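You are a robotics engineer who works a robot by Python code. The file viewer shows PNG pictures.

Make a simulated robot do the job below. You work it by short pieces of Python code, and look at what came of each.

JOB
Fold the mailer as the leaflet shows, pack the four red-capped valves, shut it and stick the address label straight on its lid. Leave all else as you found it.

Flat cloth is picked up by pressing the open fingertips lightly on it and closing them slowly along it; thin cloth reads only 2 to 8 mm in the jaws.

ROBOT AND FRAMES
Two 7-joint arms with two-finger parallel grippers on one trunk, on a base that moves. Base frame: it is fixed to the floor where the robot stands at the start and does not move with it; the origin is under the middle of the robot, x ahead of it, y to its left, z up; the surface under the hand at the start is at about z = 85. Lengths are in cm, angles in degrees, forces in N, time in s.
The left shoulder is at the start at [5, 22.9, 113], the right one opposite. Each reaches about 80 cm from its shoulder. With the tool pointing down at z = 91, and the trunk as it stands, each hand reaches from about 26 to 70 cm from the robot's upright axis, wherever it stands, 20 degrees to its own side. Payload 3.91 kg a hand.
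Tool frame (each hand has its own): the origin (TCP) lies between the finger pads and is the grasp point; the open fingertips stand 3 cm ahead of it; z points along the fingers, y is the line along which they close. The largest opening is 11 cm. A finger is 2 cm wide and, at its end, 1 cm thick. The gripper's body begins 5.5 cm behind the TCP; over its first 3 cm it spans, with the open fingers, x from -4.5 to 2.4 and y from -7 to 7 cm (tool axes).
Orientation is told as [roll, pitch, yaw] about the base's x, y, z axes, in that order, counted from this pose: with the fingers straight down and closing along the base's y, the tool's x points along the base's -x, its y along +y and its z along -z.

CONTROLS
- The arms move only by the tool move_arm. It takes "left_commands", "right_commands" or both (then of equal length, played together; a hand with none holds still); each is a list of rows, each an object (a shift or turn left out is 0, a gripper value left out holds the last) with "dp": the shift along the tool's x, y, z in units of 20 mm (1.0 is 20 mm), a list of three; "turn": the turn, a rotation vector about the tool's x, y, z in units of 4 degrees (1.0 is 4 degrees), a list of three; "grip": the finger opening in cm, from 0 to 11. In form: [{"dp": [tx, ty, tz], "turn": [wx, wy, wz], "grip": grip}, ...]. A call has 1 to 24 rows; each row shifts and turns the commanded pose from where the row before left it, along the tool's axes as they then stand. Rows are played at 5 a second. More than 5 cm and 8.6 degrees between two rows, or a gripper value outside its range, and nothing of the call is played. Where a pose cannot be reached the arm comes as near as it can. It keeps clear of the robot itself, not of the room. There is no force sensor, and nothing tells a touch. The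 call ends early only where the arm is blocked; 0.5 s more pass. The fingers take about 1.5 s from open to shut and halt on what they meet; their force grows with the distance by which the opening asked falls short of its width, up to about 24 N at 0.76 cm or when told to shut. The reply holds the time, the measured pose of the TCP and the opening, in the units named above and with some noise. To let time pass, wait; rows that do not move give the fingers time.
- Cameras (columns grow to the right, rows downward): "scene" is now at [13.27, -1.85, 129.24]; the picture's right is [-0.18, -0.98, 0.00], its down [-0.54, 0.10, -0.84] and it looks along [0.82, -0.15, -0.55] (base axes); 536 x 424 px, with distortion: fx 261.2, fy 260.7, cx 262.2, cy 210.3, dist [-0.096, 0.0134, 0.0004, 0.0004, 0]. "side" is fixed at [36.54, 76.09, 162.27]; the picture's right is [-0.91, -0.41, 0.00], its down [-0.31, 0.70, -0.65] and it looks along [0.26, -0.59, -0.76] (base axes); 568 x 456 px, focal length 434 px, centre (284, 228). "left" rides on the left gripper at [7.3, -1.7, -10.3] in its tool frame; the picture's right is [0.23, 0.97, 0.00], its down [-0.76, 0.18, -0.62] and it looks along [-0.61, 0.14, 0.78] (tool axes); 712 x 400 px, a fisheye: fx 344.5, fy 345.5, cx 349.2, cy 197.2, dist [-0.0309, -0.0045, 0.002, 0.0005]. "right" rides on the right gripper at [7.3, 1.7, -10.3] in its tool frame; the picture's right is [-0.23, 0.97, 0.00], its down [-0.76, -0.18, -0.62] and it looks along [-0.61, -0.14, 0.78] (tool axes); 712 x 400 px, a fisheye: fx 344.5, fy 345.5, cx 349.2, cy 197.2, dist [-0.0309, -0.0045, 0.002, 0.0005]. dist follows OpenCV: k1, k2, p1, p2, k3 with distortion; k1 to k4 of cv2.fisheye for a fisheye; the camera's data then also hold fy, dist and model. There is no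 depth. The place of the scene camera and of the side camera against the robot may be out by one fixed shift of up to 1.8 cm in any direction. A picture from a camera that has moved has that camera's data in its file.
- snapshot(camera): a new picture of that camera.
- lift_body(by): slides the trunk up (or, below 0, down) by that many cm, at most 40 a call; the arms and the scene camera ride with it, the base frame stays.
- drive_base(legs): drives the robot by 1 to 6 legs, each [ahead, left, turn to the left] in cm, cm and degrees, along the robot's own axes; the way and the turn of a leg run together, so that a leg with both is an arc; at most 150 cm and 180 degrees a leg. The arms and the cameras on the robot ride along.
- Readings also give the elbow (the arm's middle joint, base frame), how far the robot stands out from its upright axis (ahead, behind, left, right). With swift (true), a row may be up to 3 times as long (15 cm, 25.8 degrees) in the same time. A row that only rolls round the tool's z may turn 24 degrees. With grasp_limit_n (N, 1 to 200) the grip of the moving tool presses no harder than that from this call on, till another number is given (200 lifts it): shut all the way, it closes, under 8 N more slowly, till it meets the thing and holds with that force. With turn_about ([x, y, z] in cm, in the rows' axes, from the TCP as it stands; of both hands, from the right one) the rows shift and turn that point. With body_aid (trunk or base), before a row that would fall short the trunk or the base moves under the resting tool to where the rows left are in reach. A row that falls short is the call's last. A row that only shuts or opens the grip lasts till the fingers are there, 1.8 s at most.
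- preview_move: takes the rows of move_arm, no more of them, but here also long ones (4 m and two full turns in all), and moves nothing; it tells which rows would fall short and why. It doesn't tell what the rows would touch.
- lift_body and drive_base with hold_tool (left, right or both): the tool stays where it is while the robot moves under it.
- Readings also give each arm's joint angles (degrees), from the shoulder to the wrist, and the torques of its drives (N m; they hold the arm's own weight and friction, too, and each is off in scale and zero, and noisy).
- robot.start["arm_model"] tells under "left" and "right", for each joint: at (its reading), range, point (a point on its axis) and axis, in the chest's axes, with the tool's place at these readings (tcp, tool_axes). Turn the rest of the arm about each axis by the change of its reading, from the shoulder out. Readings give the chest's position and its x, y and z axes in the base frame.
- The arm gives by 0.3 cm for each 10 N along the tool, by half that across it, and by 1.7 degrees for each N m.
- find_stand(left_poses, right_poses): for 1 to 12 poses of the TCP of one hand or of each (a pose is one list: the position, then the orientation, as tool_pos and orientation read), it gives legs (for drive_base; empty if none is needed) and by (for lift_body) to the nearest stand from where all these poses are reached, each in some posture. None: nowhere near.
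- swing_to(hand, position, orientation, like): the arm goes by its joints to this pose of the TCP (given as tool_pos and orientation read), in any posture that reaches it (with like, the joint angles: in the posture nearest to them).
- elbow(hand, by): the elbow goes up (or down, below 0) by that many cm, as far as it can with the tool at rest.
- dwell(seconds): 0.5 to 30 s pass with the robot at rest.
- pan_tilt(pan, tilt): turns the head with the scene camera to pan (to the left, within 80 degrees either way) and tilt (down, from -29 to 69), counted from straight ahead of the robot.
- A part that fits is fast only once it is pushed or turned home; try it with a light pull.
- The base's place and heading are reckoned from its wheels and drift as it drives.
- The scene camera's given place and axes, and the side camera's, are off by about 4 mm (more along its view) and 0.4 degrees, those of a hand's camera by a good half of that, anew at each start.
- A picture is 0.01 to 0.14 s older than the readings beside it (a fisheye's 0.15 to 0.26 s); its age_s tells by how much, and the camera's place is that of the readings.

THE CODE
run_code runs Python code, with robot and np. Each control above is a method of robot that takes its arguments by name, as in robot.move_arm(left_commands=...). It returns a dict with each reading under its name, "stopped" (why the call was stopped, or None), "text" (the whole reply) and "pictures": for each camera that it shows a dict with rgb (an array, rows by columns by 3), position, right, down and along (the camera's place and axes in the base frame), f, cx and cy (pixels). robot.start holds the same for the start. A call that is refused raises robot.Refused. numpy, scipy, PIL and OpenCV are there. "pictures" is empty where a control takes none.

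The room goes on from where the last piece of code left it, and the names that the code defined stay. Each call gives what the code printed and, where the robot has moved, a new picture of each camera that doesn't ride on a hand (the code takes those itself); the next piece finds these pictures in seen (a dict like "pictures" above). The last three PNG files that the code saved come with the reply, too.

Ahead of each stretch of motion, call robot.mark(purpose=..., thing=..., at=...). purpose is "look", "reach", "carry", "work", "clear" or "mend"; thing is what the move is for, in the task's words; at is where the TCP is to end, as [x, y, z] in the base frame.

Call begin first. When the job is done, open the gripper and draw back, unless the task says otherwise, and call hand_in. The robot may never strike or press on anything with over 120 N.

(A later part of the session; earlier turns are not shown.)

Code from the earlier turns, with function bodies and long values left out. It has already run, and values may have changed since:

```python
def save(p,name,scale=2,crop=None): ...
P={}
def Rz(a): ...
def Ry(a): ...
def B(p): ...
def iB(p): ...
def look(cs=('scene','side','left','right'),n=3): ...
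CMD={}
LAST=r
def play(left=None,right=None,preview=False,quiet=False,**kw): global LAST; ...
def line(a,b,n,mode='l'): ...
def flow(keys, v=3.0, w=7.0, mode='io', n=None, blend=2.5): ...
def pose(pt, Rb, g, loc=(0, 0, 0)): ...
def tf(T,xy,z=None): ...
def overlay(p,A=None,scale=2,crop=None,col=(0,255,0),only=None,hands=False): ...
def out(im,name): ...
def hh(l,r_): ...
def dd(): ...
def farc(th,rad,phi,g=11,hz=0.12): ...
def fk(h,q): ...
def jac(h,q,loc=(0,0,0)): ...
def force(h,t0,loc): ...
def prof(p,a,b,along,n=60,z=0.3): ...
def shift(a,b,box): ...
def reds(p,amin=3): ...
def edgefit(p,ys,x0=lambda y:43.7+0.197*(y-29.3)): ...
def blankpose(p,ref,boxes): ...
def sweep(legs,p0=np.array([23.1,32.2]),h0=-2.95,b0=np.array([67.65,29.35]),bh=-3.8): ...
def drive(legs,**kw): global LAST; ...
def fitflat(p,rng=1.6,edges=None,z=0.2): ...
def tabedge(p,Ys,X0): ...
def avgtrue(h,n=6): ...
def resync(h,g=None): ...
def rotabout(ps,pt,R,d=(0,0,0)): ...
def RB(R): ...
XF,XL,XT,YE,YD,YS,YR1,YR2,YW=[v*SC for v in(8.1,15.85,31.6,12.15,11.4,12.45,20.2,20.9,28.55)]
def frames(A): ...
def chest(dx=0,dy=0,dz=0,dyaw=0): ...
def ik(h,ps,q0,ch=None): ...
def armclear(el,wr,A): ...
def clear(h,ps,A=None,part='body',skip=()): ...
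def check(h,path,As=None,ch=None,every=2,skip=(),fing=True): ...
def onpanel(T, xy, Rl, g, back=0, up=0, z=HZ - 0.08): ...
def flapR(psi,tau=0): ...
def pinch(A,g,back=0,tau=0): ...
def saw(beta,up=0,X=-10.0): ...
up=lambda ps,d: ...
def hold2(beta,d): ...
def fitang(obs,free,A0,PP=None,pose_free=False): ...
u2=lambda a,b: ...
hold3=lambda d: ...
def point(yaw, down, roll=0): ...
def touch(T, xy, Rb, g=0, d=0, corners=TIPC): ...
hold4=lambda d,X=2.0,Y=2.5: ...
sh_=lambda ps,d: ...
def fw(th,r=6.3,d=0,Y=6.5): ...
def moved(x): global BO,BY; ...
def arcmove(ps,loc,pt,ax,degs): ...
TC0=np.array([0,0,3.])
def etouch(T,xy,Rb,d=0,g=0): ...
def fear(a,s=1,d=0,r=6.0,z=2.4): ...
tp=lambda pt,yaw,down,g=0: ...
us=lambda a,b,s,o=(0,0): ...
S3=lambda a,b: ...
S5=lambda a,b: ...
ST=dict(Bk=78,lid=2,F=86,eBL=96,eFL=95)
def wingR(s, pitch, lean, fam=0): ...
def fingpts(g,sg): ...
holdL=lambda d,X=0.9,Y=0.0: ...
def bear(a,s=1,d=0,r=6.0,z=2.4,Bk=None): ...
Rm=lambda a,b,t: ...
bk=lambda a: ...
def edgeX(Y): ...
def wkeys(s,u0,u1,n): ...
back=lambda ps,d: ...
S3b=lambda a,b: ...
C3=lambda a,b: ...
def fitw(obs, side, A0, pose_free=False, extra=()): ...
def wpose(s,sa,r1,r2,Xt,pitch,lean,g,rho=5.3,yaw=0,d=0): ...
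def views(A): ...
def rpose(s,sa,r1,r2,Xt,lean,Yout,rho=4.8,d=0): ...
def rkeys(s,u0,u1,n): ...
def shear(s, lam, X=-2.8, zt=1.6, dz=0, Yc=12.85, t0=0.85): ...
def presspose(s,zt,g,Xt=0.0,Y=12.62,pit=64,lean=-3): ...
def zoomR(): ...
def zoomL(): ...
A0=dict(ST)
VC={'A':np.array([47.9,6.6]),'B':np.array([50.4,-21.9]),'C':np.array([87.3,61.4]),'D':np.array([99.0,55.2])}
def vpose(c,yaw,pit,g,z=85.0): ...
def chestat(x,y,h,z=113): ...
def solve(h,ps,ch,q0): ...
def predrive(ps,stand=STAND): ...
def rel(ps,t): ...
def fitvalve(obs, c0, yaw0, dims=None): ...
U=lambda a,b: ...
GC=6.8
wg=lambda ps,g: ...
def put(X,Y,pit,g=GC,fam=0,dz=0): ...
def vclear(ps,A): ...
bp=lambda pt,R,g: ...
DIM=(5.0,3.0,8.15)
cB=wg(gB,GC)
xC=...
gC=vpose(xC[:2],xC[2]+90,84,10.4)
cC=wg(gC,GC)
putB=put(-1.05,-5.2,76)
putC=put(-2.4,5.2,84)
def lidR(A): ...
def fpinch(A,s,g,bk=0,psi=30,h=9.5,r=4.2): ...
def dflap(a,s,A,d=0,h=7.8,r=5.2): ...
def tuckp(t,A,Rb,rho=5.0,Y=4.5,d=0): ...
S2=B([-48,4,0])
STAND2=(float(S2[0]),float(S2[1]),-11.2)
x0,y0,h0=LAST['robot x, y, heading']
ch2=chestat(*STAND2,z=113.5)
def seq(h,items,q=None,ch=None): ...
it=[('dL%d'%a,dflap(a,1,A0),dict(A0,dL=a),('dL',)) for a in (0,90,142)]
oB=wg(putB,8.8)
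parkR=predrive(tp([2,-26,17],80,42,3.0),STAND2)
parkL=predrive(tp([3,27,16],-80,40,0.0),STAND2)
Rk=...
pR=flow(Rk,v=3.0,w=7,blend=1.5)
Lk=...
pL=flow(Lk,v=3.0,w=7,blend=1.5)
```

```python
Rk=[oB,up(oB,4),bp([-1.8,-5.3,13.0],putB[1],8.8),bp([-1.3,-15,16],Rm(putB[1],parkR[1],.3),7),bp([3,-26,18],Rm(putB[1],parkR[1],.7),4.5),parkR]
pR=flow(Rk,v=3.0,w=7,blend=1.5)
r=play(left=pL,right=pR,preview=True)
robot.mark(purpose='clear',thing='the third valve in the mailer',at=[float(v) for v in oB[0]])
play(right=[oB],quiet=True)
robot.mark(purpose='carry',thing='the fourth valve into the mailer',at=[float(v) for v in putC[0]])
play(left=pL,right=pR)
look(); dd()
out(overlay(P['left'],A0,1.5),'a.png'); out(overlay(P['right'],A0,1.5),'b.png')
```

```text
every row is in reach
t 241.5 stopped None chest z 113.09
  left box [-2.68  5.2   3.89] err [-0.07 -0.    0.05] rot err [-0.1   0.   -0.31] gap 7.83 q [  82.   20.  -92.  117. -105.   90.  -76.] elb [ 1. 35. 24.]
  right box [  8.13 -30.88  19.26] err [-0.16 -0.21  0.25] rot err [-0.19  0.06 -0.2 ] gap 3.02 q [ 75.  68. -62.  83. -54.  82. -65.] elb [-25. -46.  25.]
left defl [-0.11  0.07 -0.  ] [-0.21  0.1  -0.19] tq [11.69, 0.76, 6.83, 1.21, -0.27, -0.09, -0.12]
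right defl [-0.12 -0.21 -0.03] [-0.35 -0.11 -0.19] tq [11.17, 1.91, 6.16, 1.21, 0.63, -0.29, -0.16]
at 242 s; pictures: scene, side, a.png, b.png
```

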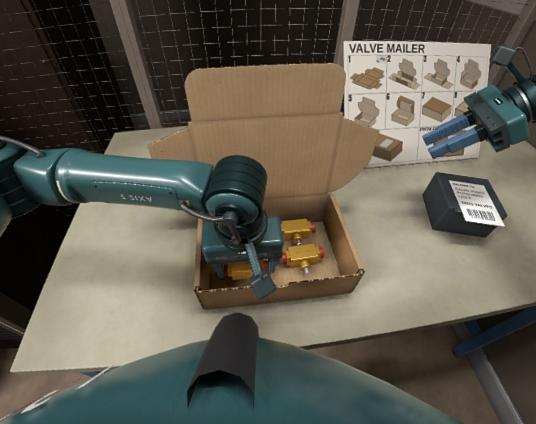

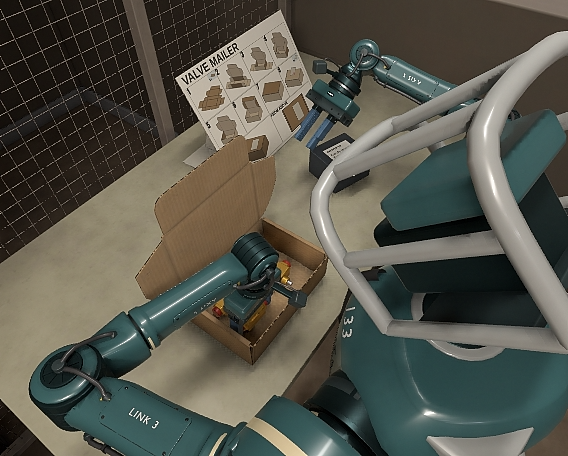

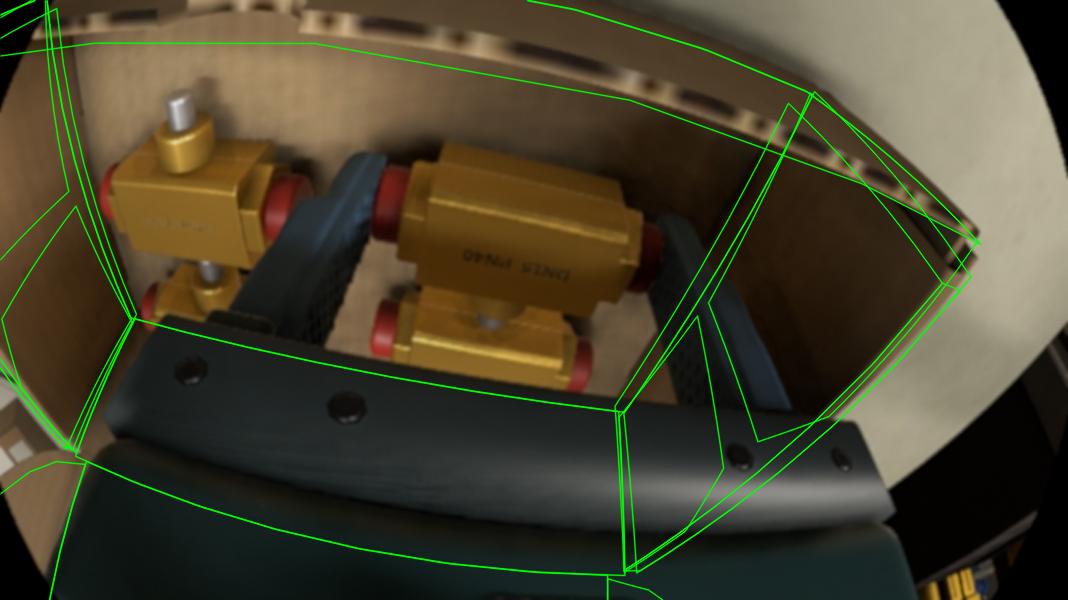

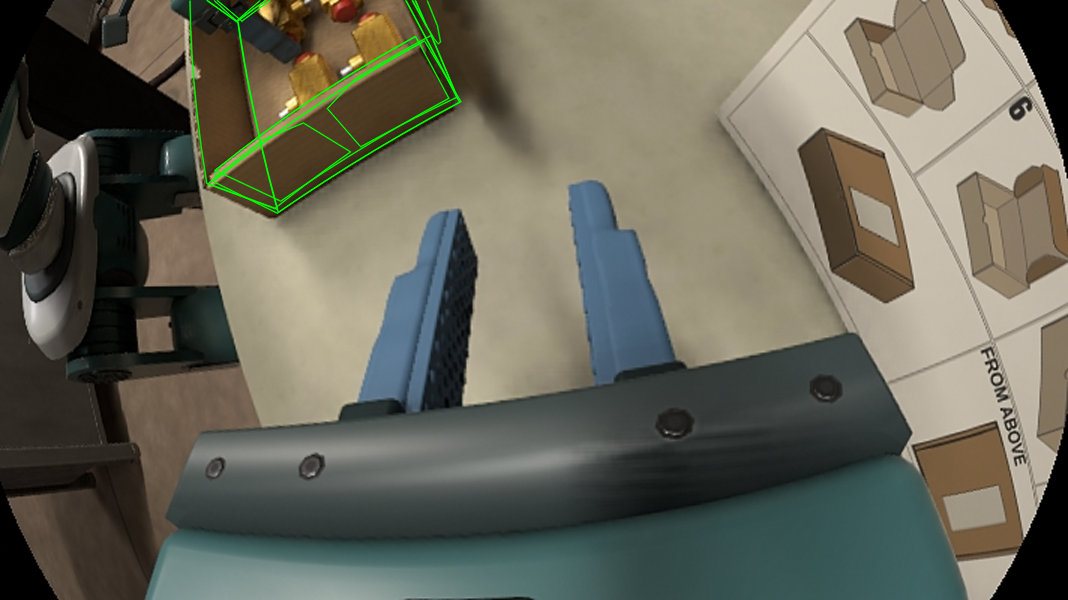

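```python
names=['look','save','out','overlay','views','top','topB','project','ray','hit','tri','B','iB','Rm','meas','true','defl','dd','resync','toolpt','pose','tp','bp','point','wingR','up','back','wg','line','flow','arcmove','rotabout','play','drive','predrive','chestat','solve','seq','check','clear','hh','ik','armclear','vclear','frames','tf','hinge','etouch','lidR','fpinch','dflap','tuckp','fitang','moved','edgeX']
P=look()
save(P['scene'],'a.png',2); save(P['side'],'b.png',2); save(P['left'],'c.png',1.5)
print(LAST['text'] if isinstance(LAST,dict) and 'text' in LAST else LAST)
```

```text
t: 241.5
left_tool_pos: [59.38, 38.62, 88.89]
left_orientation: [-0.1, -6.0, -11.5]
left_finger_gap: 7.83
left_joint angles: [81.6, 20.5, -92.1, 117.4, -105.2, 90.4, -76.5]
left_joint torques: [11.69, 0.76, 6.83, 1.21, -0.27, -0.09, -0.12]
left_elbow: [68.38, 67.1, 108.67]
right_tool_pos: [62.98, 1.13, 104.26]
right_orientation: [0.0, 47.8, -117.8]
right_finger_gap: 3.02
right_joint angles: [74.8, 67.8, -62.3, 82.9, -53.9, 82.3, -65.1]
right_joint torques: [11.17, 1.91, 6.16, 1.21, 0.63, -0.29, -0.16]
right_elbow: [27.15, -6.89, 110.4]
left joints allow a turn about the tool's z of: [100.0, -260.0]
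right joints allow a turn about the tool's z of: [240.0, -110.0]
trunk travel left (down, up): [-35.2, 15.1]
robot x, y, heading: [25.62, 47.0, -17.6]
stands out: [54.7, 29.5, 37.1, 57.1]
chest position: [25.84, 47.21, 113.09]
chest axes: [[0.952, -0.3061, -0.0003], [0.3061, 0.952, -0.0001], [0.0003, 0.0, 1.0]]
head pan, tilt: [0.0, 48.1]
at 242 s; pictures: a.png, b.png, c.png
```

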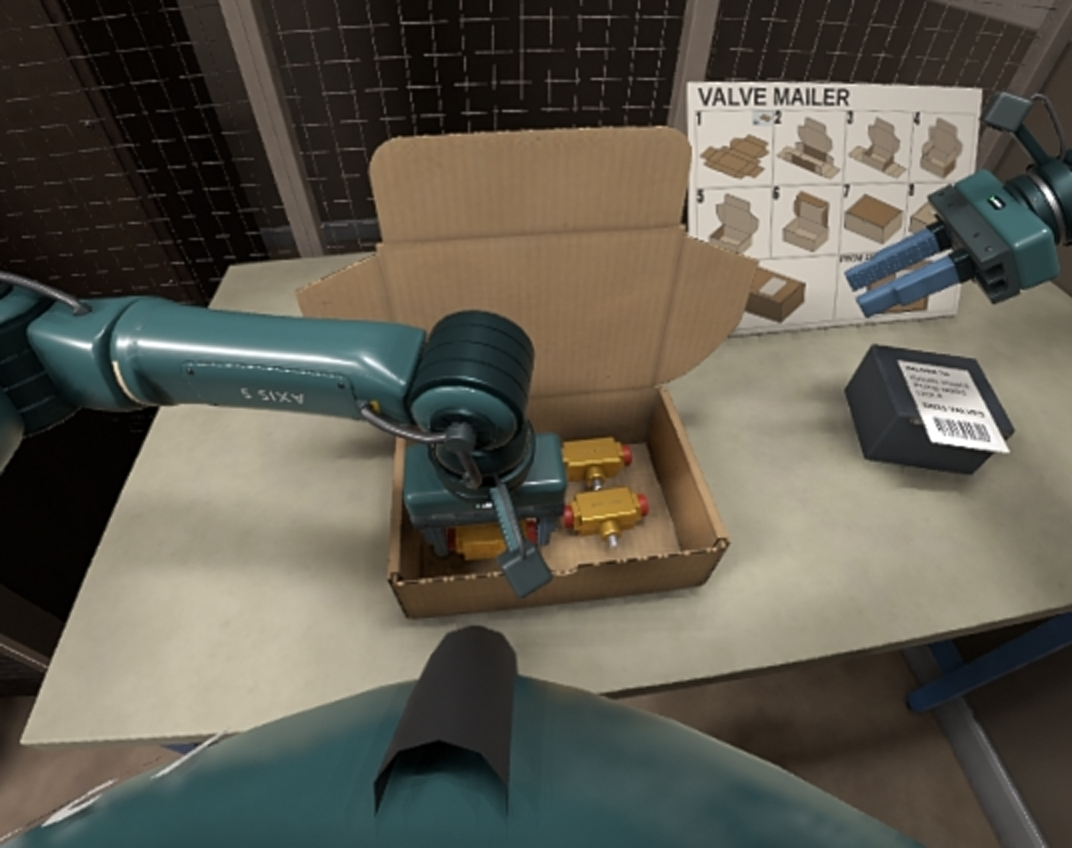

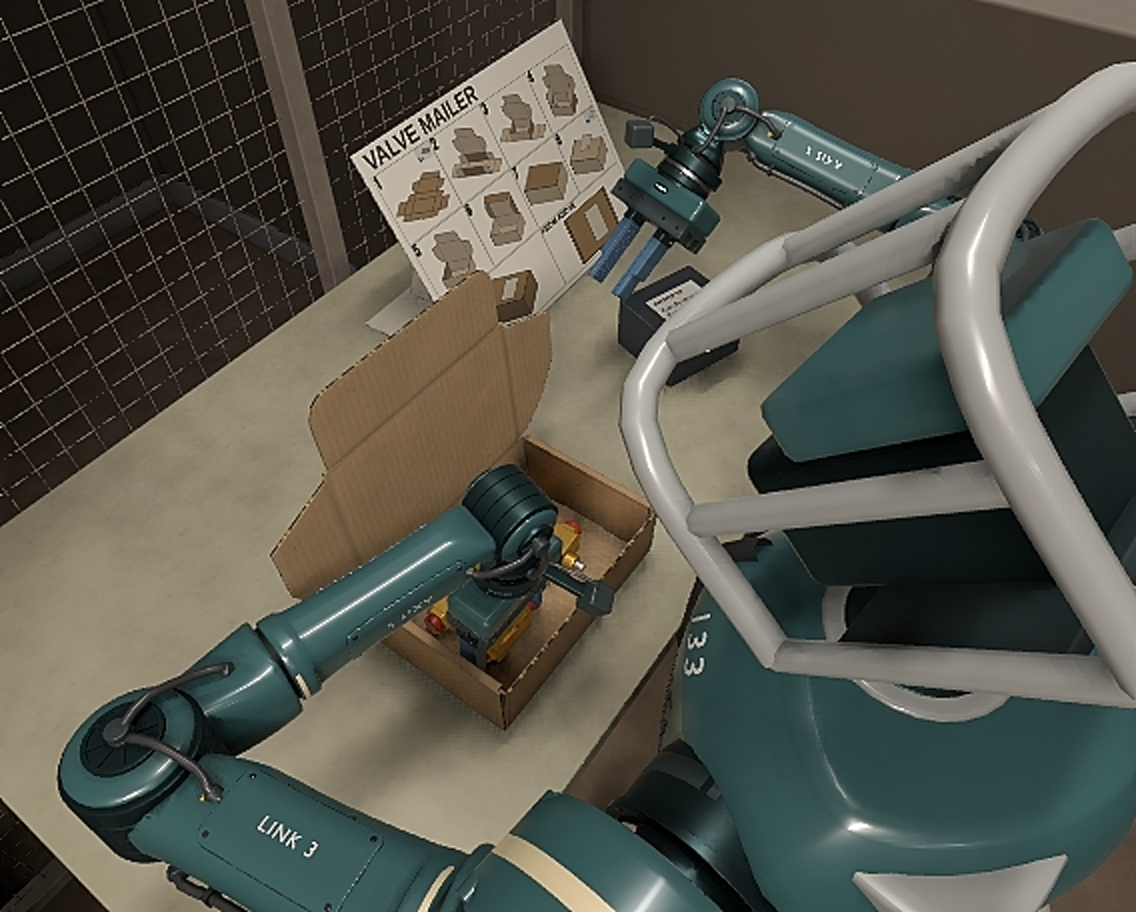

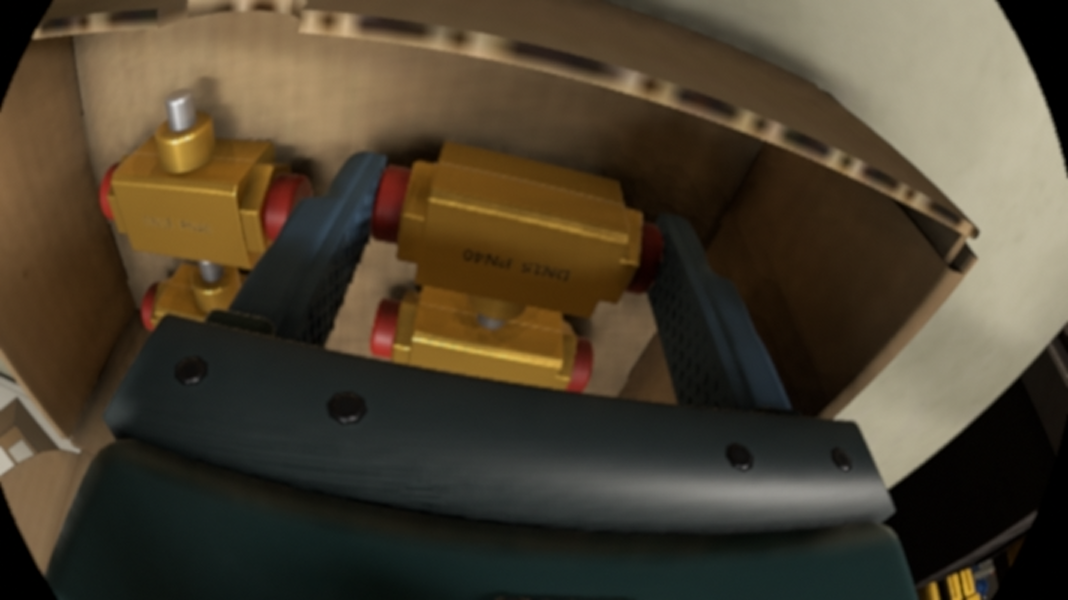

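```python
import os
o=wg(CMD['left'],8.8)
k1=up(o,4)
k2=(B([-2.6,5.2,13.2]),o[1],8.8)
k3=(B([-2.0,13,16]),Rm(o[1],parkL[1],0.2),6.5)
k4=(B([1.5,25,18]),Rm(o[1],parkL[1],0.55),3.0)
k5=(B([9,28,18]),Rm(o[1],parkL[1],0.85),0.8)
pathL=flow([o,k1,k2,k3,k4,k5,parkL],v=3.2,w=7.5)
print(len(pathL)); check('left',pathL,ST)
play(left=pathL,preview=True)
print(iB(parkL[0]))
# where does the left hand sit after the drive?
def postdrive(ps,stand):
    x,y,h=LAST['robot x, y, heading']; Rr=Rz(stand[2]-h); return (np.r_[stand[0],stand[1],0]+Rr@(ps[0]-[x,y,0]),Rr@ps[1],ps[2])
for t in (0,.25,.5,.75,1):
    st=np.array([x0,y0,h0])*(1-t)+np.array(STAND2)*t
    a=postdrive(parkL,st); b=postdrive(parkR,st)
    print(t,iB(a[0]).round(1),clear('left',a,ST,'all'),iB(b[0]).round(1),clear('right',b,ST,'all'))
print(iB(fpinch(ST,-1,3,0)[0]), iB(dflap(0,1,ST,-2)[0]))
```

```text
22
0 [-2.6  5.2  4.6] body r2L 1.9 tab 9.8 | fing r2L 0.7 tab 1.5 | arm 7.0 q [  82.   20.  -92.  118. -104.   91.  -76.] e0.0 el [ 1. 35. 24.]
2 [-2.6  5.2  7.7] body r2L 4.9 tab 12.9 | fing r2L 0.7 tab 4.6 | arm 7.7 q [  85.   20.  -88.  118. -100.   94.  -76.] e0.0 el [ 1. 35. 26.]
4 [-2.6  5.7 12.6] body lid 8.1 tab 17.8 | fing r2L 1.7 tab 9.4 | arm 9.0 q [ 89.  21. -83. 119. -93.  97. -76.] e0.0 el [ 1. 35. 28.]
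6 [-2.2 10.2 15. ] body lid 6.5 tab 19.9 | fing sL 3.7 tab 11.6 | arm 9.3 q [ 89.  33. -77. 123. -86.  96. -72.] e0.0 el [-1. 41. 28.]
8 [-1.4 15.2 16.4] body dL 4.4 tab 20.2 | fing r1L 5.7 tab 12.7 | arm 10.3 q [ 86.  47. -72. 125. -79.  93. -71.] e0.0 el [-5. 48. 27.]
10 [-0.  19.8 17.1] body dL 2.7 tab 19.9 | fing dL 6.4 tab 13.4 | arm 13.6 q [ 83.  59. -68. 123. -73.  90. -72.] e0.0 el [-9. 53. 27.]
12 [ 1.4 24.2 17.9] body dL 6.3 tab 19.7 | fing dL 6.5 tab 14.2 | arm 16.5 q [ 80.  69. -65. 120. -66.  86. -73.] e0.0 el [-14.  56.  27.]
14 [ 4.4 26.2 18. ] body dL 7.6 tab 19.1 | fing dL 5.9 tab 14.6 | arm 18.2 q [ 78.  72. -65. 113. -61.  83. -71.] e0.0 el [-15.  57.  27.]
16 [ 7.8 27.5 18. ] body dL 10.6 tab 18.5 | fing dL 6.0 tab 14.9 | arm 20.0 q [ 76.  72. -65. 105. -57.  79. -68.] e0.0 el [-15.  57.  26.]
18 [12.  27.3 18. ] body dL 11.5 tab 18.2 | fing dL 6.1 tab 15.1 | arm 20.6 q [ 75.  68. -66.  97. -55.  75. -63.] e0.0 el [-14.  56.  26.]
20 [15.  26.5 17.9] body dL 10.7 tab 18.0 | fing dL 6.8 tab 15.2 | arm 20.5 q [ 75.  65. -66.  91. -55.  72. -59.] e0.0 el [-12.  55.  25.]
21 [15.7 26.3 17.9] body dL 10.4 tab 18.0 | fing dL 7.2 tab 15.2 | arm 20.4 q [ 75.  64. -66.  90. -55.  72. -58.] e0.0 el [-12.  54.  25.]
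every row is in reach
[15.68 26.33 17.93]
0 [15.7 26.3 17.9] dL 7.2 tab 15.2 [  8.3 -30.7  19. ] dR 9.1 tab 16.3
0.25 [12.5 27.1 17.9] dL 6.0 tab 15.2 [  6.7 -30.1  19. ] dR 9.1 tab 16.3
0.5 [ 9.2 27.8 17.9] dL 6.4 tab 15.2 [  5.  -29.5  19. ] dR 8.8 tab 16.3
0.75 [ 5.9 28.6 17.9] dL 7.6 tab 15.2 [  3.3 -28.9  19. ] dR 8.6 tab 16.3
1 [ 2.6 29.3 17.9] dL 9.7 tab 15.2 [  1.6 -28.2  19. ] dR 8.8 tab 16.3
[  9.73 -18.32  18.97] [12.31 19.36 16.96]
at 242 s; pictures: scene, side
```

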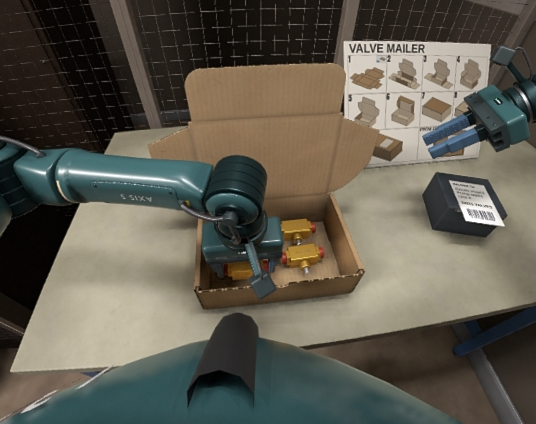

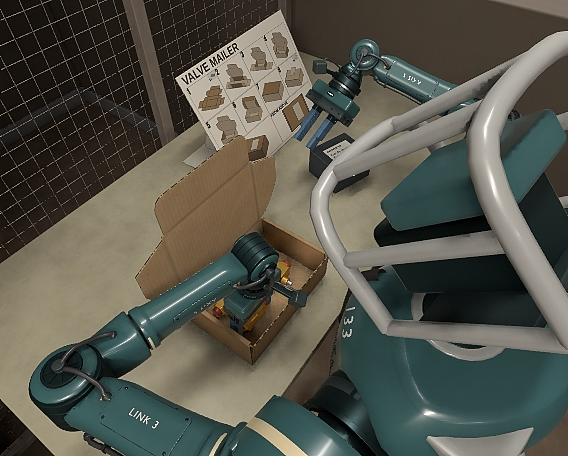

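```python
k3=(B([-3.2,13,16]),Rm(o[1],parkL[1],0.2),6.5)
k4=(B([0.0,25,18]),Rm(o[1],parkL[1],0.55),3.0)
pathL=flow([o,k1,k2,k3,k4,k5,parkL],v=3.2,w=7.5)
robot.mark(purpose='clear',thing='fourth red-capped valve',at=list(map(float,parkL[0])))
play(left=[o],quiet=True)
r=play(left=pathL)
P=look()
save(P['scene'],'a.png',2); save(P['side'],'b.png',2)
```

```text
t 247.0 stopped None chest z 113.7
  left box [15.65 26.24 18.01] err [-0.02 -0.09  0.08] rot err [-0.08 -0.26  0.01] gap 0.0 q [ 72.  63. -62.  90. -57.  72. -58.] elb [-12.  54.  25.]
  right box [  8.11 -30.88  19.29] err [-0.18 -0.22  0.28] rot err [-0.19  0.06 -0.1 ] gap 3.02 q [ 74.  68. -62.  83. -54.  82. -66.] elb [-26. -46.  26.]
at 247 s; pictures: scene, side, a.png, b.png
```

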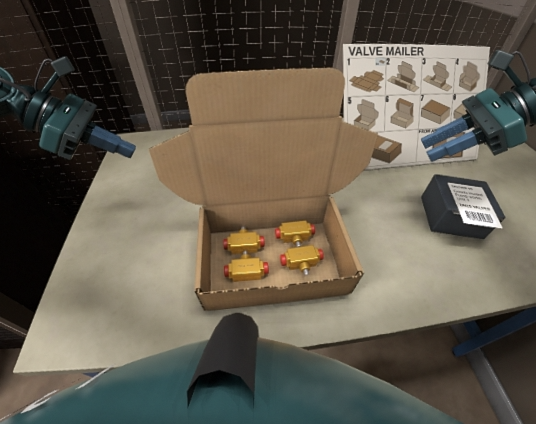

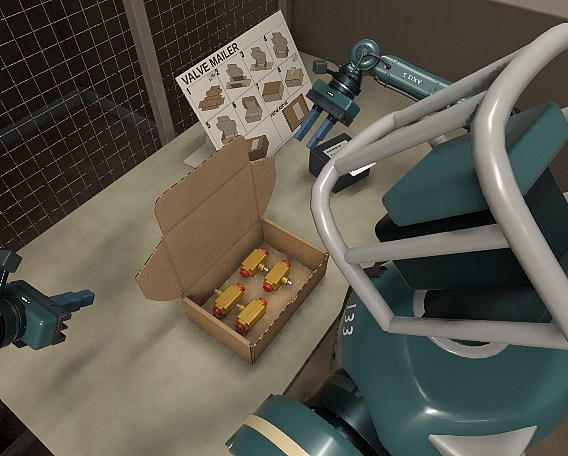

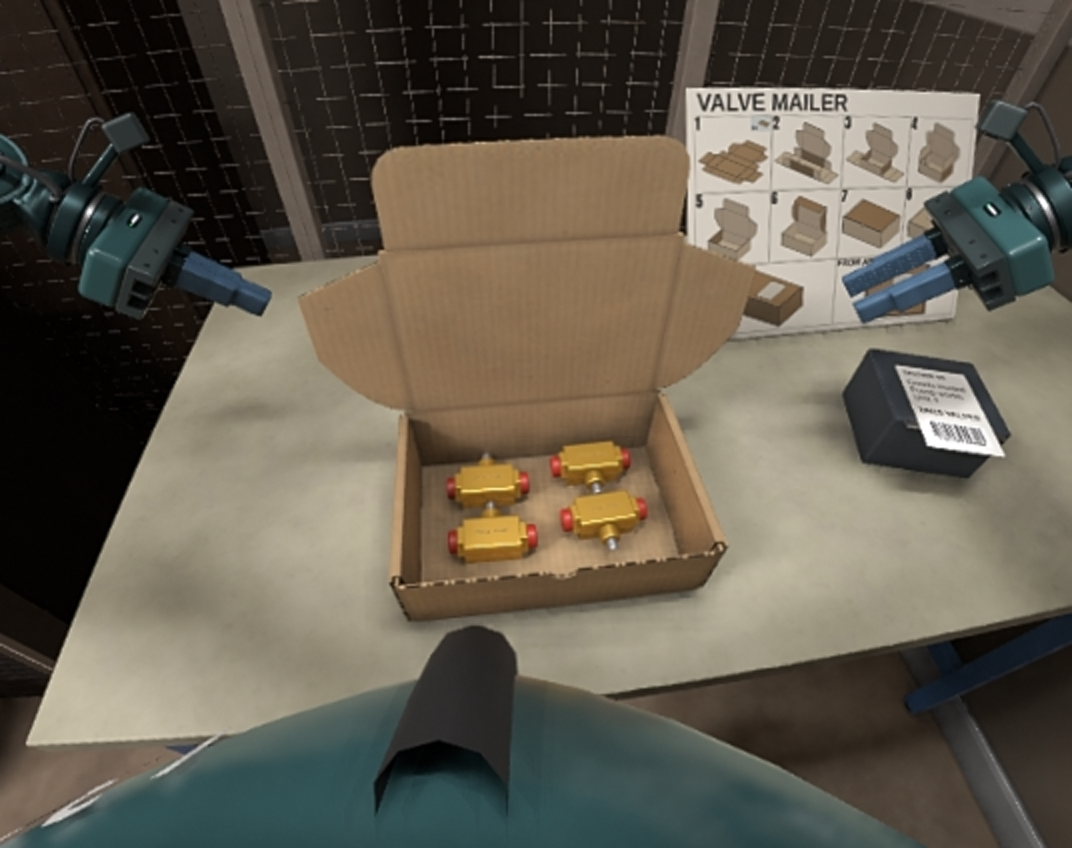

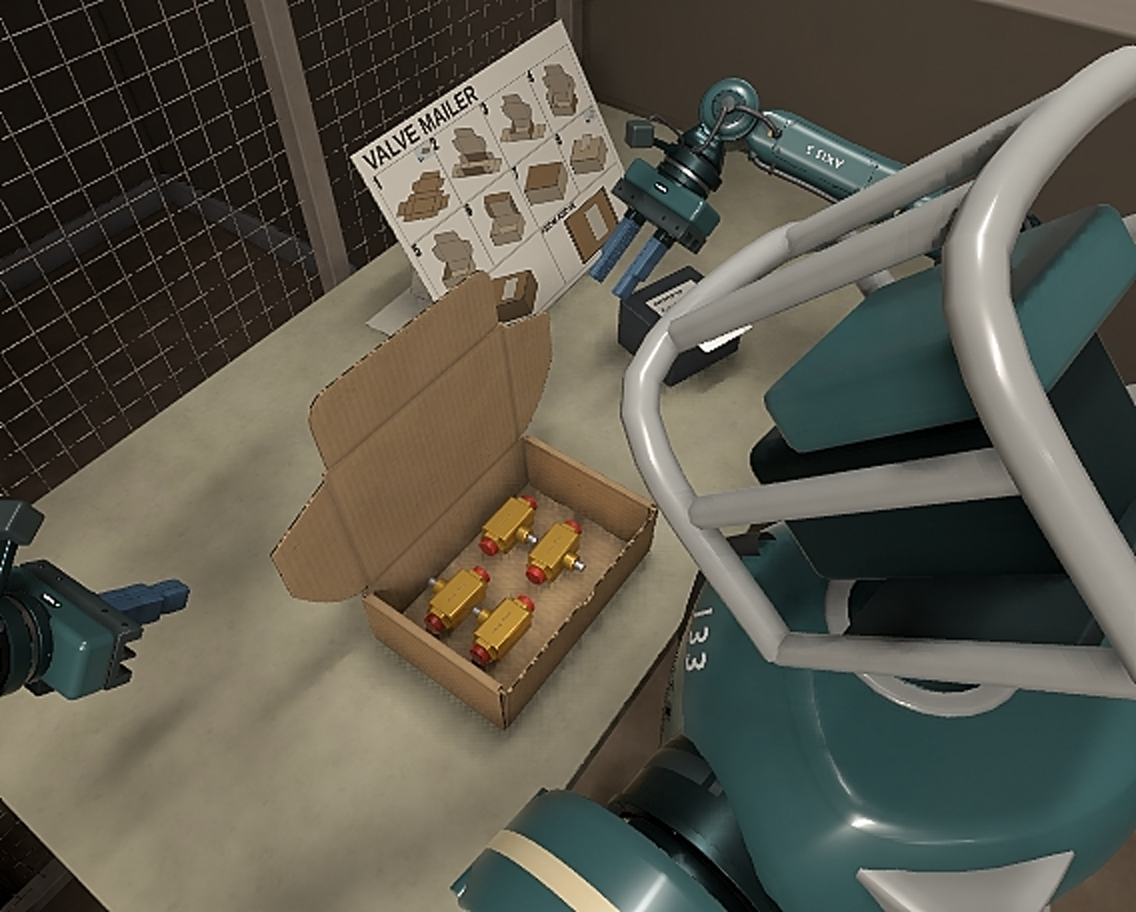

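```python
save(P['right'],'c.png',1.5)
save(P['scene'],'a.png',7,(338,38,498,175))
for k in ['P0','P1','P2','S1','Rr1','L0','D0','raw2','P3','Pa','PS','PS2','PB','E']:
    v=globals()[k]
    print(k, list(v.keys())[:6], (v['position'] if 'rgb' in v else {c:np.round(v[c]['position'],0) for c in v}))
print(os.listdir('pics')[:50])
```

```text
P0 ['scene', 'side', 'left', 'right'] {'scene': array([ 13.,  -2., 129.]), 'side': array([ 37.,  76., 162.]), 'left': array([ 43.,   9., 116.]), 'right': array([ 30., -17., 120.])}
P1 ['scene', 'side', 'left', 'right'] {'scene': array([ 35.,  32., 127.]), 'side': array([ 37.,  76., 162.]), 'left': array([ 66.,  39., 116.]), 'right': array([ 52.,  14., 120.])}
P2 ['scene', 'side', 'left', 'right'] {'scene': array([ 14.,  49., 129.]), 'side': array([ 36.,  75., 163.]), 'left': array([ 63.,  64., 106.]), 'right': array([ 35.,  23., 107.])}
S1 ['position', 'right', 'down', 'along', 'f', 'cx'] [ 34.6   30.1  127.76]
Rr1 ['position', 'right', 'down', 'along', 'f', 'cx'] [ 51.85  13.63 120.16]
L0 ['position', 'right', 'down', 'along', 'f', 'cx'] [ 42.82   8.69 115.57]
D0 ['position', 'right', 'down', 'along', 'f', 'cx'] [ 36.53  74.76 162.93]
raw2 ['left', 'right', 'scene', 'side'] {'left': array([ 58.,  27., 100.]), 'right': array([65., 22., 98.]), 'scene': array([ 35.,  32., 127.]), 'side': array([ 37.,  76., 162.])}
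P3 ['scene', 'side', 'left', 'right'] {'scene': array([ 34.,  30., 127.]), 'side': array([ 36.,  75., 163.]), 'left': array([ 56.,  27., 105.]), 'right': array([65., 22., 97.])}
Pa ['scene', 'side', 'left', 'right'] {'scene': array([ 23.,  47., 128.]), 'side': array([ 36.,  75., 163.]), 'left': array([ 70.,  66., 104.]), 'right': array([37., 44., 91.])}
PS ['scene', 'side', 'left', 'right'] {'scene': array([ 13.,  49., 127.]), 'side': array([ 36.,  75., 163.]), 'left': array([48., 47., 98.]), 'right': array([42., 34., 99.])}
PS2 ['scene', 'side', 'left', 'right'] {'scene': array([ 13.,  49., 127.]), 'side': array([ 36.,  75., 163.]), 'left': array([48., 47., 98.]), 'right': array([39., 33., 95.])}
PB ['scene', 'side', 'left', 'right'] {'scene': array([ 37.,  43., 128.]), 'side': array([ 36.,  75., 163.]), 'left': array([55., 38., 96.]), 'right': array([ 43., -15., 106.])}
Traceback (most recent call last):
  File "code139", line 5, in <module>
    print(k, list(v.keys())[:6], (v['position'] if 'rgb' in v else {c:np.round(v[c]['position'],0) for c in v}))
                                                                               ~~~~^^^^^^^^^^^^
IndexError: only integers, slices (`:`), ellipsis (`...`), numpy.newaxis (`None`) and integer or boolean arrays are valid indices
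at 247 s; pictures: c.png, a.png
```

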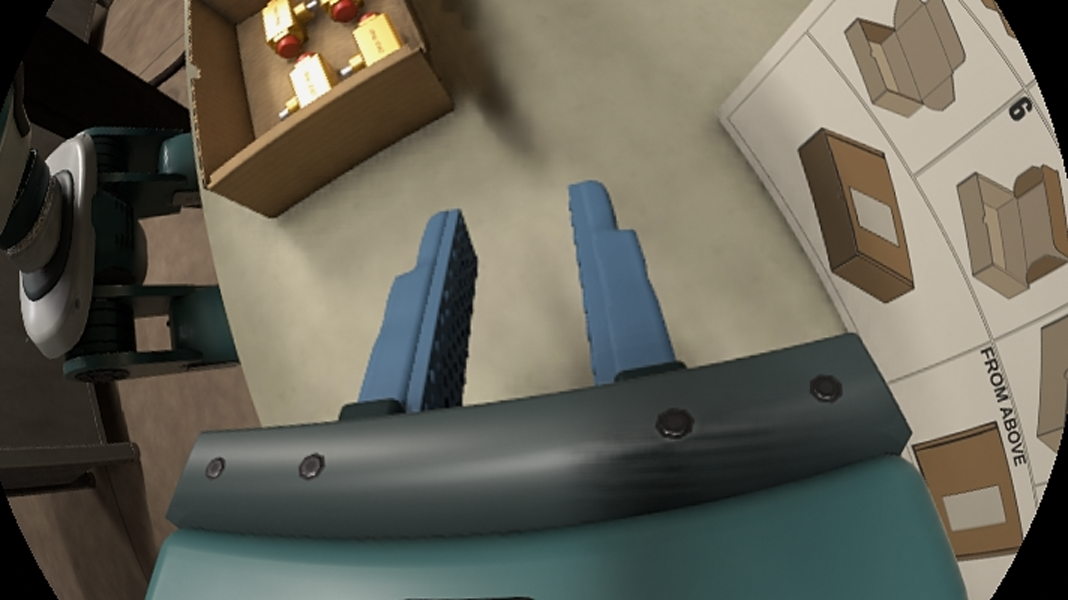

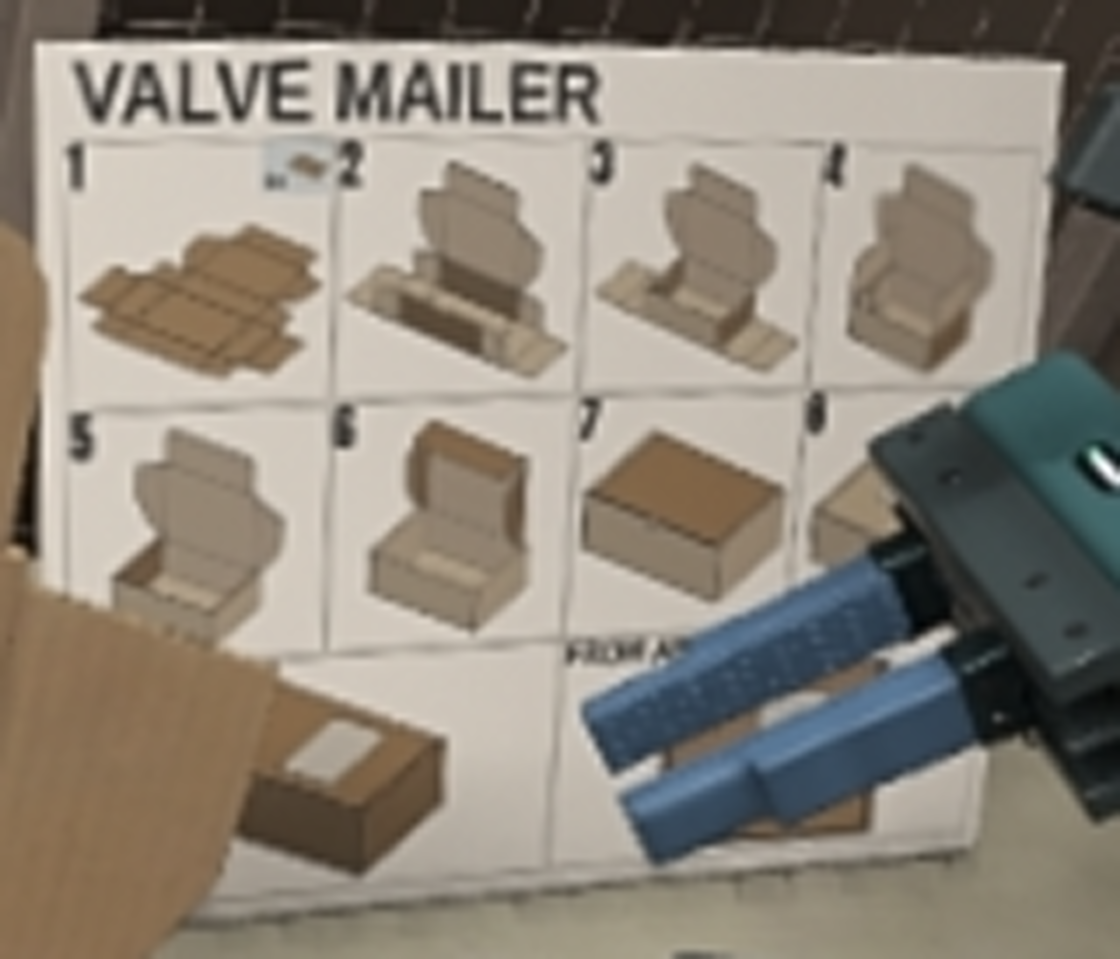

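```python
PV=P; PL=look(('right',),n=8)['right']
x0,y0,h0=LAST['robot x, y, heading']
d=Rz(-h0)@np.array([STAND2[0]-x0,STAND2[1]-y0,0]); dh=STAND2[2]-h0
# leg is an arc: express the chord in the mid heading
d2=Rz(-(h0+dh/2))@np.array([STAND2[0]-x0,STAND2[1]-y0,0])
print(d,d2,dh)
robot.mark(purpose='reach',thing='mailer lid',at=list(map(float,postdrive(parkL,STAND2)[0])))
drive([[float(d2[0]),float(d2[1]),float(dh)]])
resync('left'); resync('right')
P=look()
out(overlay(P['scene'],ST,3,(130,60,400,330)),'a.png'); out(overlay(P['side'],ST,3,(100,110,400,400)),'b.png'); out(overlay(P['right'],ST,1.5),'c.png')
```

```text
[-10.19  -4.02   0.  ] [-10.4   -3.45   0.  ] 6.400000000000002
['t: 248.4', 'left_tool_pos: [69.45, 61.05, 103.04]'] [15.14, 46.52, -11.6] [ 15.06  46.61 113.7 ] 6.252603708465056
t 248.4 stopped None chest z 113.77
  left box [ 2.84 29.16 18.04] err [-0.1  -0.09  0.11] rot err [-0.06 -0.27 -0.05] gap 0.0 q [ 72.  63. -62.  90. -57.  72. -58.] elb [-27.  54.  25.]
  right box [  1.5  -28.29  19.03] err [-0.3  -0.08  0.02] rot err [-0.21 -0.03 -0.13] gap 3.02 q [ 74.  68. -62.  83. -54.  82. -66.] elb [-30. -46.  26.]
at 248 s; pictures: scene, side, a.png, b.png, c.png
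```

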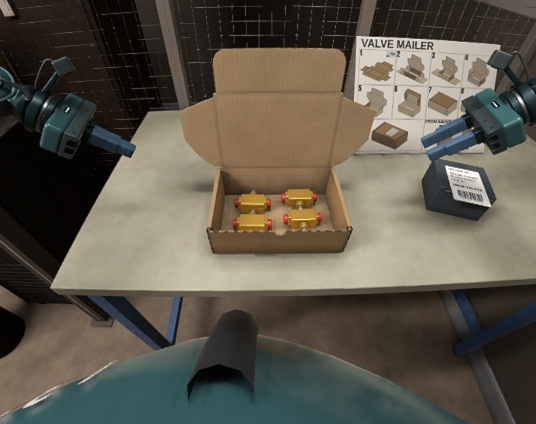

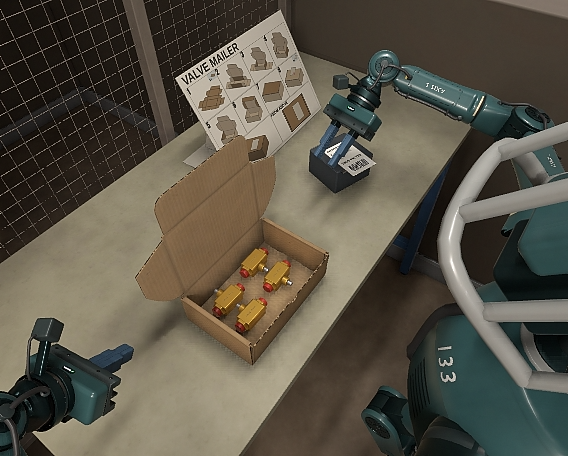

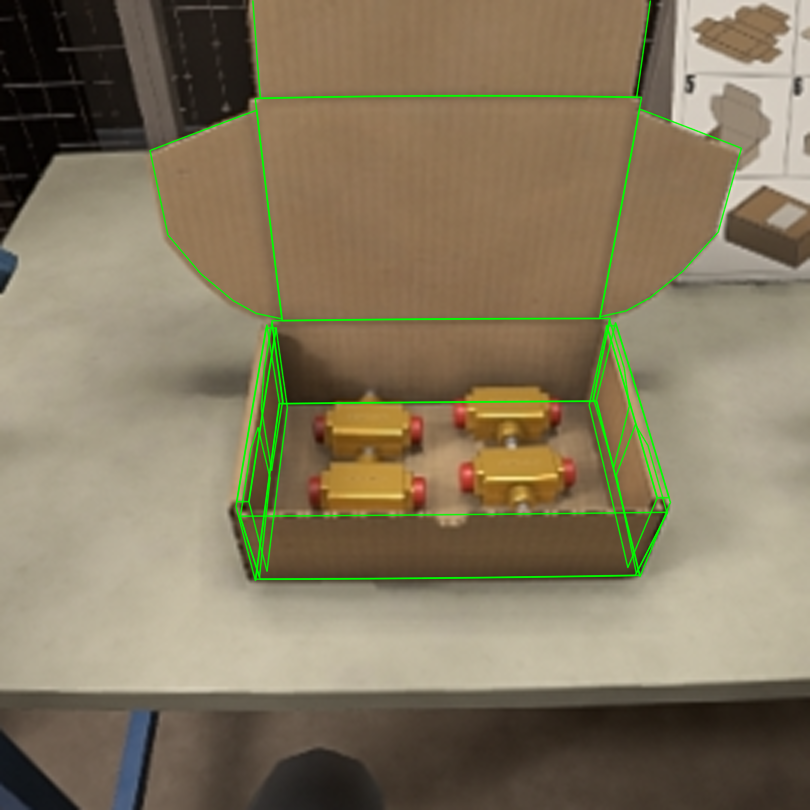

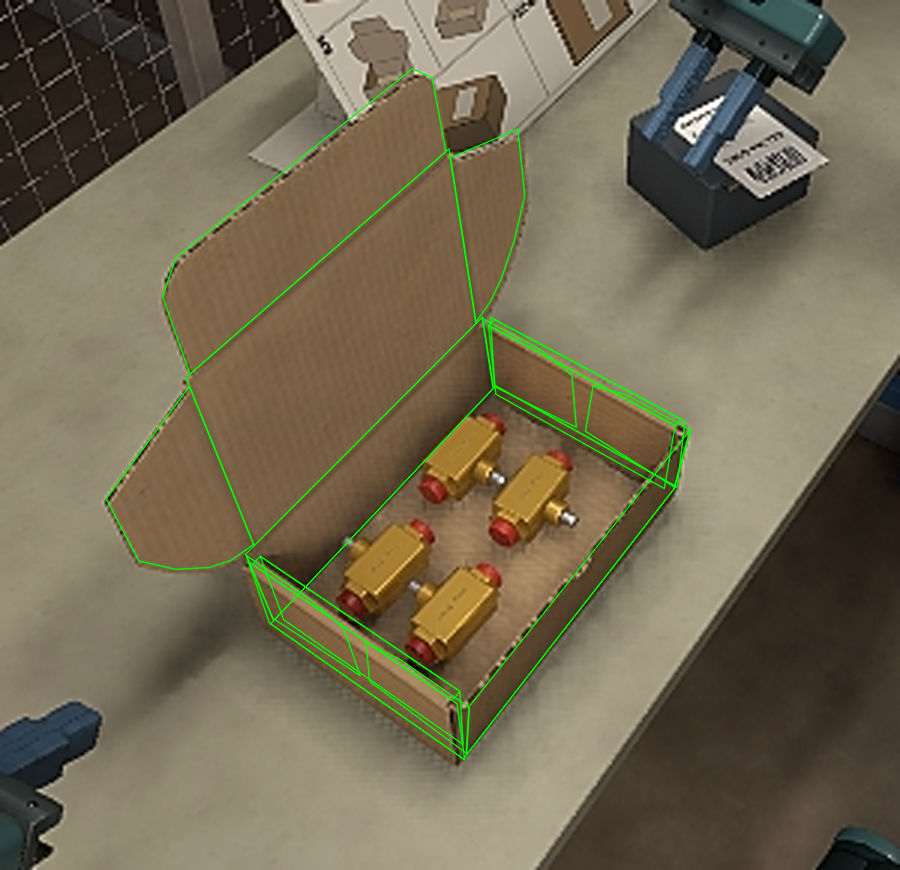

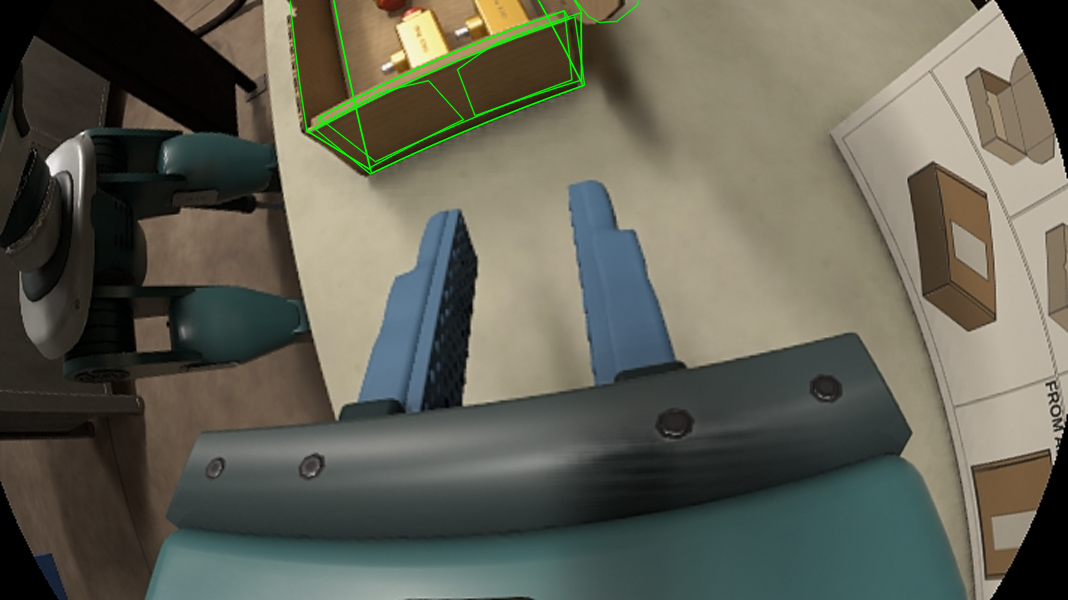

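```python
A0=dict(ST)
def fturn(a,s,A,g=0,psi=45,h=9.6,r=4.0,bk=0):
    k='dL' if s>0 else 'dR'; A={**A,k:a}; T=frames(A)[k]; Rb=lidR(A)@point(-s*(90-a),psi)
    return back(pose(tf(T,[[XL+h,s*(YD+r),0.15]])[0],Rb,g,TC0),bk)
for psi in (35,45,52):
    print('psi',psi)
    seq('right',[('a%d'%a,fturn(a,-1,A0,0.3,psi),{**A0,'dR':a,'dL':97},('dR',)) for a in (0,30,60,90,120,135,145)])
```

```text
psi 35
a0 [  9.7 -18.   19.3] body dR 4.2 tab 18.3 | f lid 3.4 tab 16.7 arm 13.4 [ 79.  41. -64.  57. -53.  89. -71.] e0.0 [-19. -38.  25.]
a30 [  6.5 -17.1  19.5] body dR 4.2 tab 18.9 | f lid 3.4 tab 16.9 arm 13.5 [ 76.  61. -68.  95. -67.  56. -32.] e0.0 [-26. -45.  26.]
a60 [  4.1 -14.8  19.7] body dR 4.2 tab 19.4 | f lid 3.4 tab 17.0 arm 13.5 [  82.   63.  -75.  118. -112.   52.   32.] e0.0 [-28. -45.  27.]
a90 [  3.2 -11.6  19.8] body dR 4.2 tab 19.8 | f lid 3.4 tab 17.1 arm 13.5 [  85.   47.  -78.  124. -137.   85.   74.] e0.0 [-20. -40.  27.]
a120 [ 4.1 -8.3 19.7] body dR 4.2 tab 19.4 | f lid 2.4 tab 17.0 arm 11.9 [  87.   25.  -81.  109. -141.  114.   97.] e0.0 [-14. -30.  27.]
a135 [ 5.1 -7.  19.6] body tuck 2.6 tab 19.2 | f lid 1.7 tab 17.0 arm 10.2 [  99.   15.  -95.   95. -127.  115.  114.] e0.0 [-13. -25.  33.]
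a145 [ 5.9 -6.3 19.6] body tuck 0.6 tab 19.0 | f lid 1.1 tab 16.9 arm 7.5 [ 103.    9. -102.   85. -118.  115.  120.] e0.0 [-13. -21.  35.]
psi 45
a0 [  9.7 -17.6  19.7] body dR 4.1 tab 20.0 | f lid 3.3 tab 16.8 arm 13.2 [ 84.  40. -67.  58. -60.  91. -67.] e0.0 [-18. -37.  27.]
a30 [  6.7 -16.9  19.9] body dR 4.1 tab 20.5 | f lid 3.3 tab 17.0 arm 13.3 [ 82.  56. -70.  92. -72.  66. -26.] e0.0 [-24. -43.  27.]
a60 [  4.4 -14.6  20.1] body dR 4.1 tab 21.0 | f lid 3.3 tab 17.1 arm 13.3 [  87.   58.  -76.  113. -103.   63.   27.] e0.0 [-25. -44.  28.]
a90 [  3.6 -11.6  20.2] body dR 4.1 tab 21.4 | f lid 3.3 tab 17.2 arm 13.3 [  92.   45.  -81.  117. -123.   85.   71.] e0.0 [-20. -39.  30.]
a120 [ 4.4 -8.5 20.1] body dR 4.1 tab 21.0 | f lid 2.3 tab 17.1 arm 12.4 [  94.   26.  -84.  104. -126.  108.   98.] e0.0 [-14. -31.  31.]
a135 [ 5.3 -7.2 20. ] body tuck 1.7 tab 20.8 | f lid 1.6 tab 17.1 arm 9.7 [  95.   17.  -87.   92. -123.  115.  108.] e0.0 [-13. -26.  32.]
a145 [ 6.1 -6.5 20. ] body tuck 0.1 tab 20.6 | f lid 1.0 tab 17.0 arm 7.1 [ 100.   12.  -93.   83. -116.  115.  116.] e0.0 [-13. -23.  34.]
psi 52
a0 [  9.8 -17.4  19.9] body dR 4.2 tab 21.0 | f lid 3.2 tab 16.9 arm 13.2 [ 86.  38. -69.  59. -65.  93. -64.] e0.0 [-17. -36.  28.]
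a30 [  6.8 -16.6  20.2] body dR 4.2 tab 21.6 | f lid 3.2 tab 17.1 arm 13.4 [ 86.  52. -72.  89. -75.  73. -23.] e0.0 [-23. -42.  28.]
a60 [  4.7 -14.5  20.3] body dR 4.2 tab 22.1 | f lid 3.2 tab 17.2 arm 13.4 [ 90.  54. -77. 108. -98.  70.  25.] e0.0 [-23. -43.  29.]
a90 [  3.9 -11.6  20.4] body dR 4.2 tab 22.5 | f lid 3.2 tab 17.3 arm 13.4 [  95.   43.  -82.  112. -114.   86.   67.] e0.0 [-19. -38.  31.]
a120 [ 4.6 -8.6 20.3] body tuck 3.4 tab 22.1 | f lid 2.2 tab 17.2 arm 11.4 [  97.   27.  -85.  100. -117.  105.   97.] e0.0 [-15. -31.  32.]
a135 [ 5.5 -7.4 20.3] body tuck 1.0 tab 21.9 | f lid 1.5 tab 17.2 arm 8.7 [  97.   19.  -86.   90. -116.  112.  107.] e0.0 [-13. -27.  32.]
a145 [ 6.3 -6.8 20.2] body tuck 0.1 tab 21.7 | f lid 1.0 tab 17.1 arm 6.5 [  97.   14.  -88.   81. -114.  115.  113.] e0.0 [-13. -24.  33.]
at 248 s; pictures: none, as the robot has not moved
```

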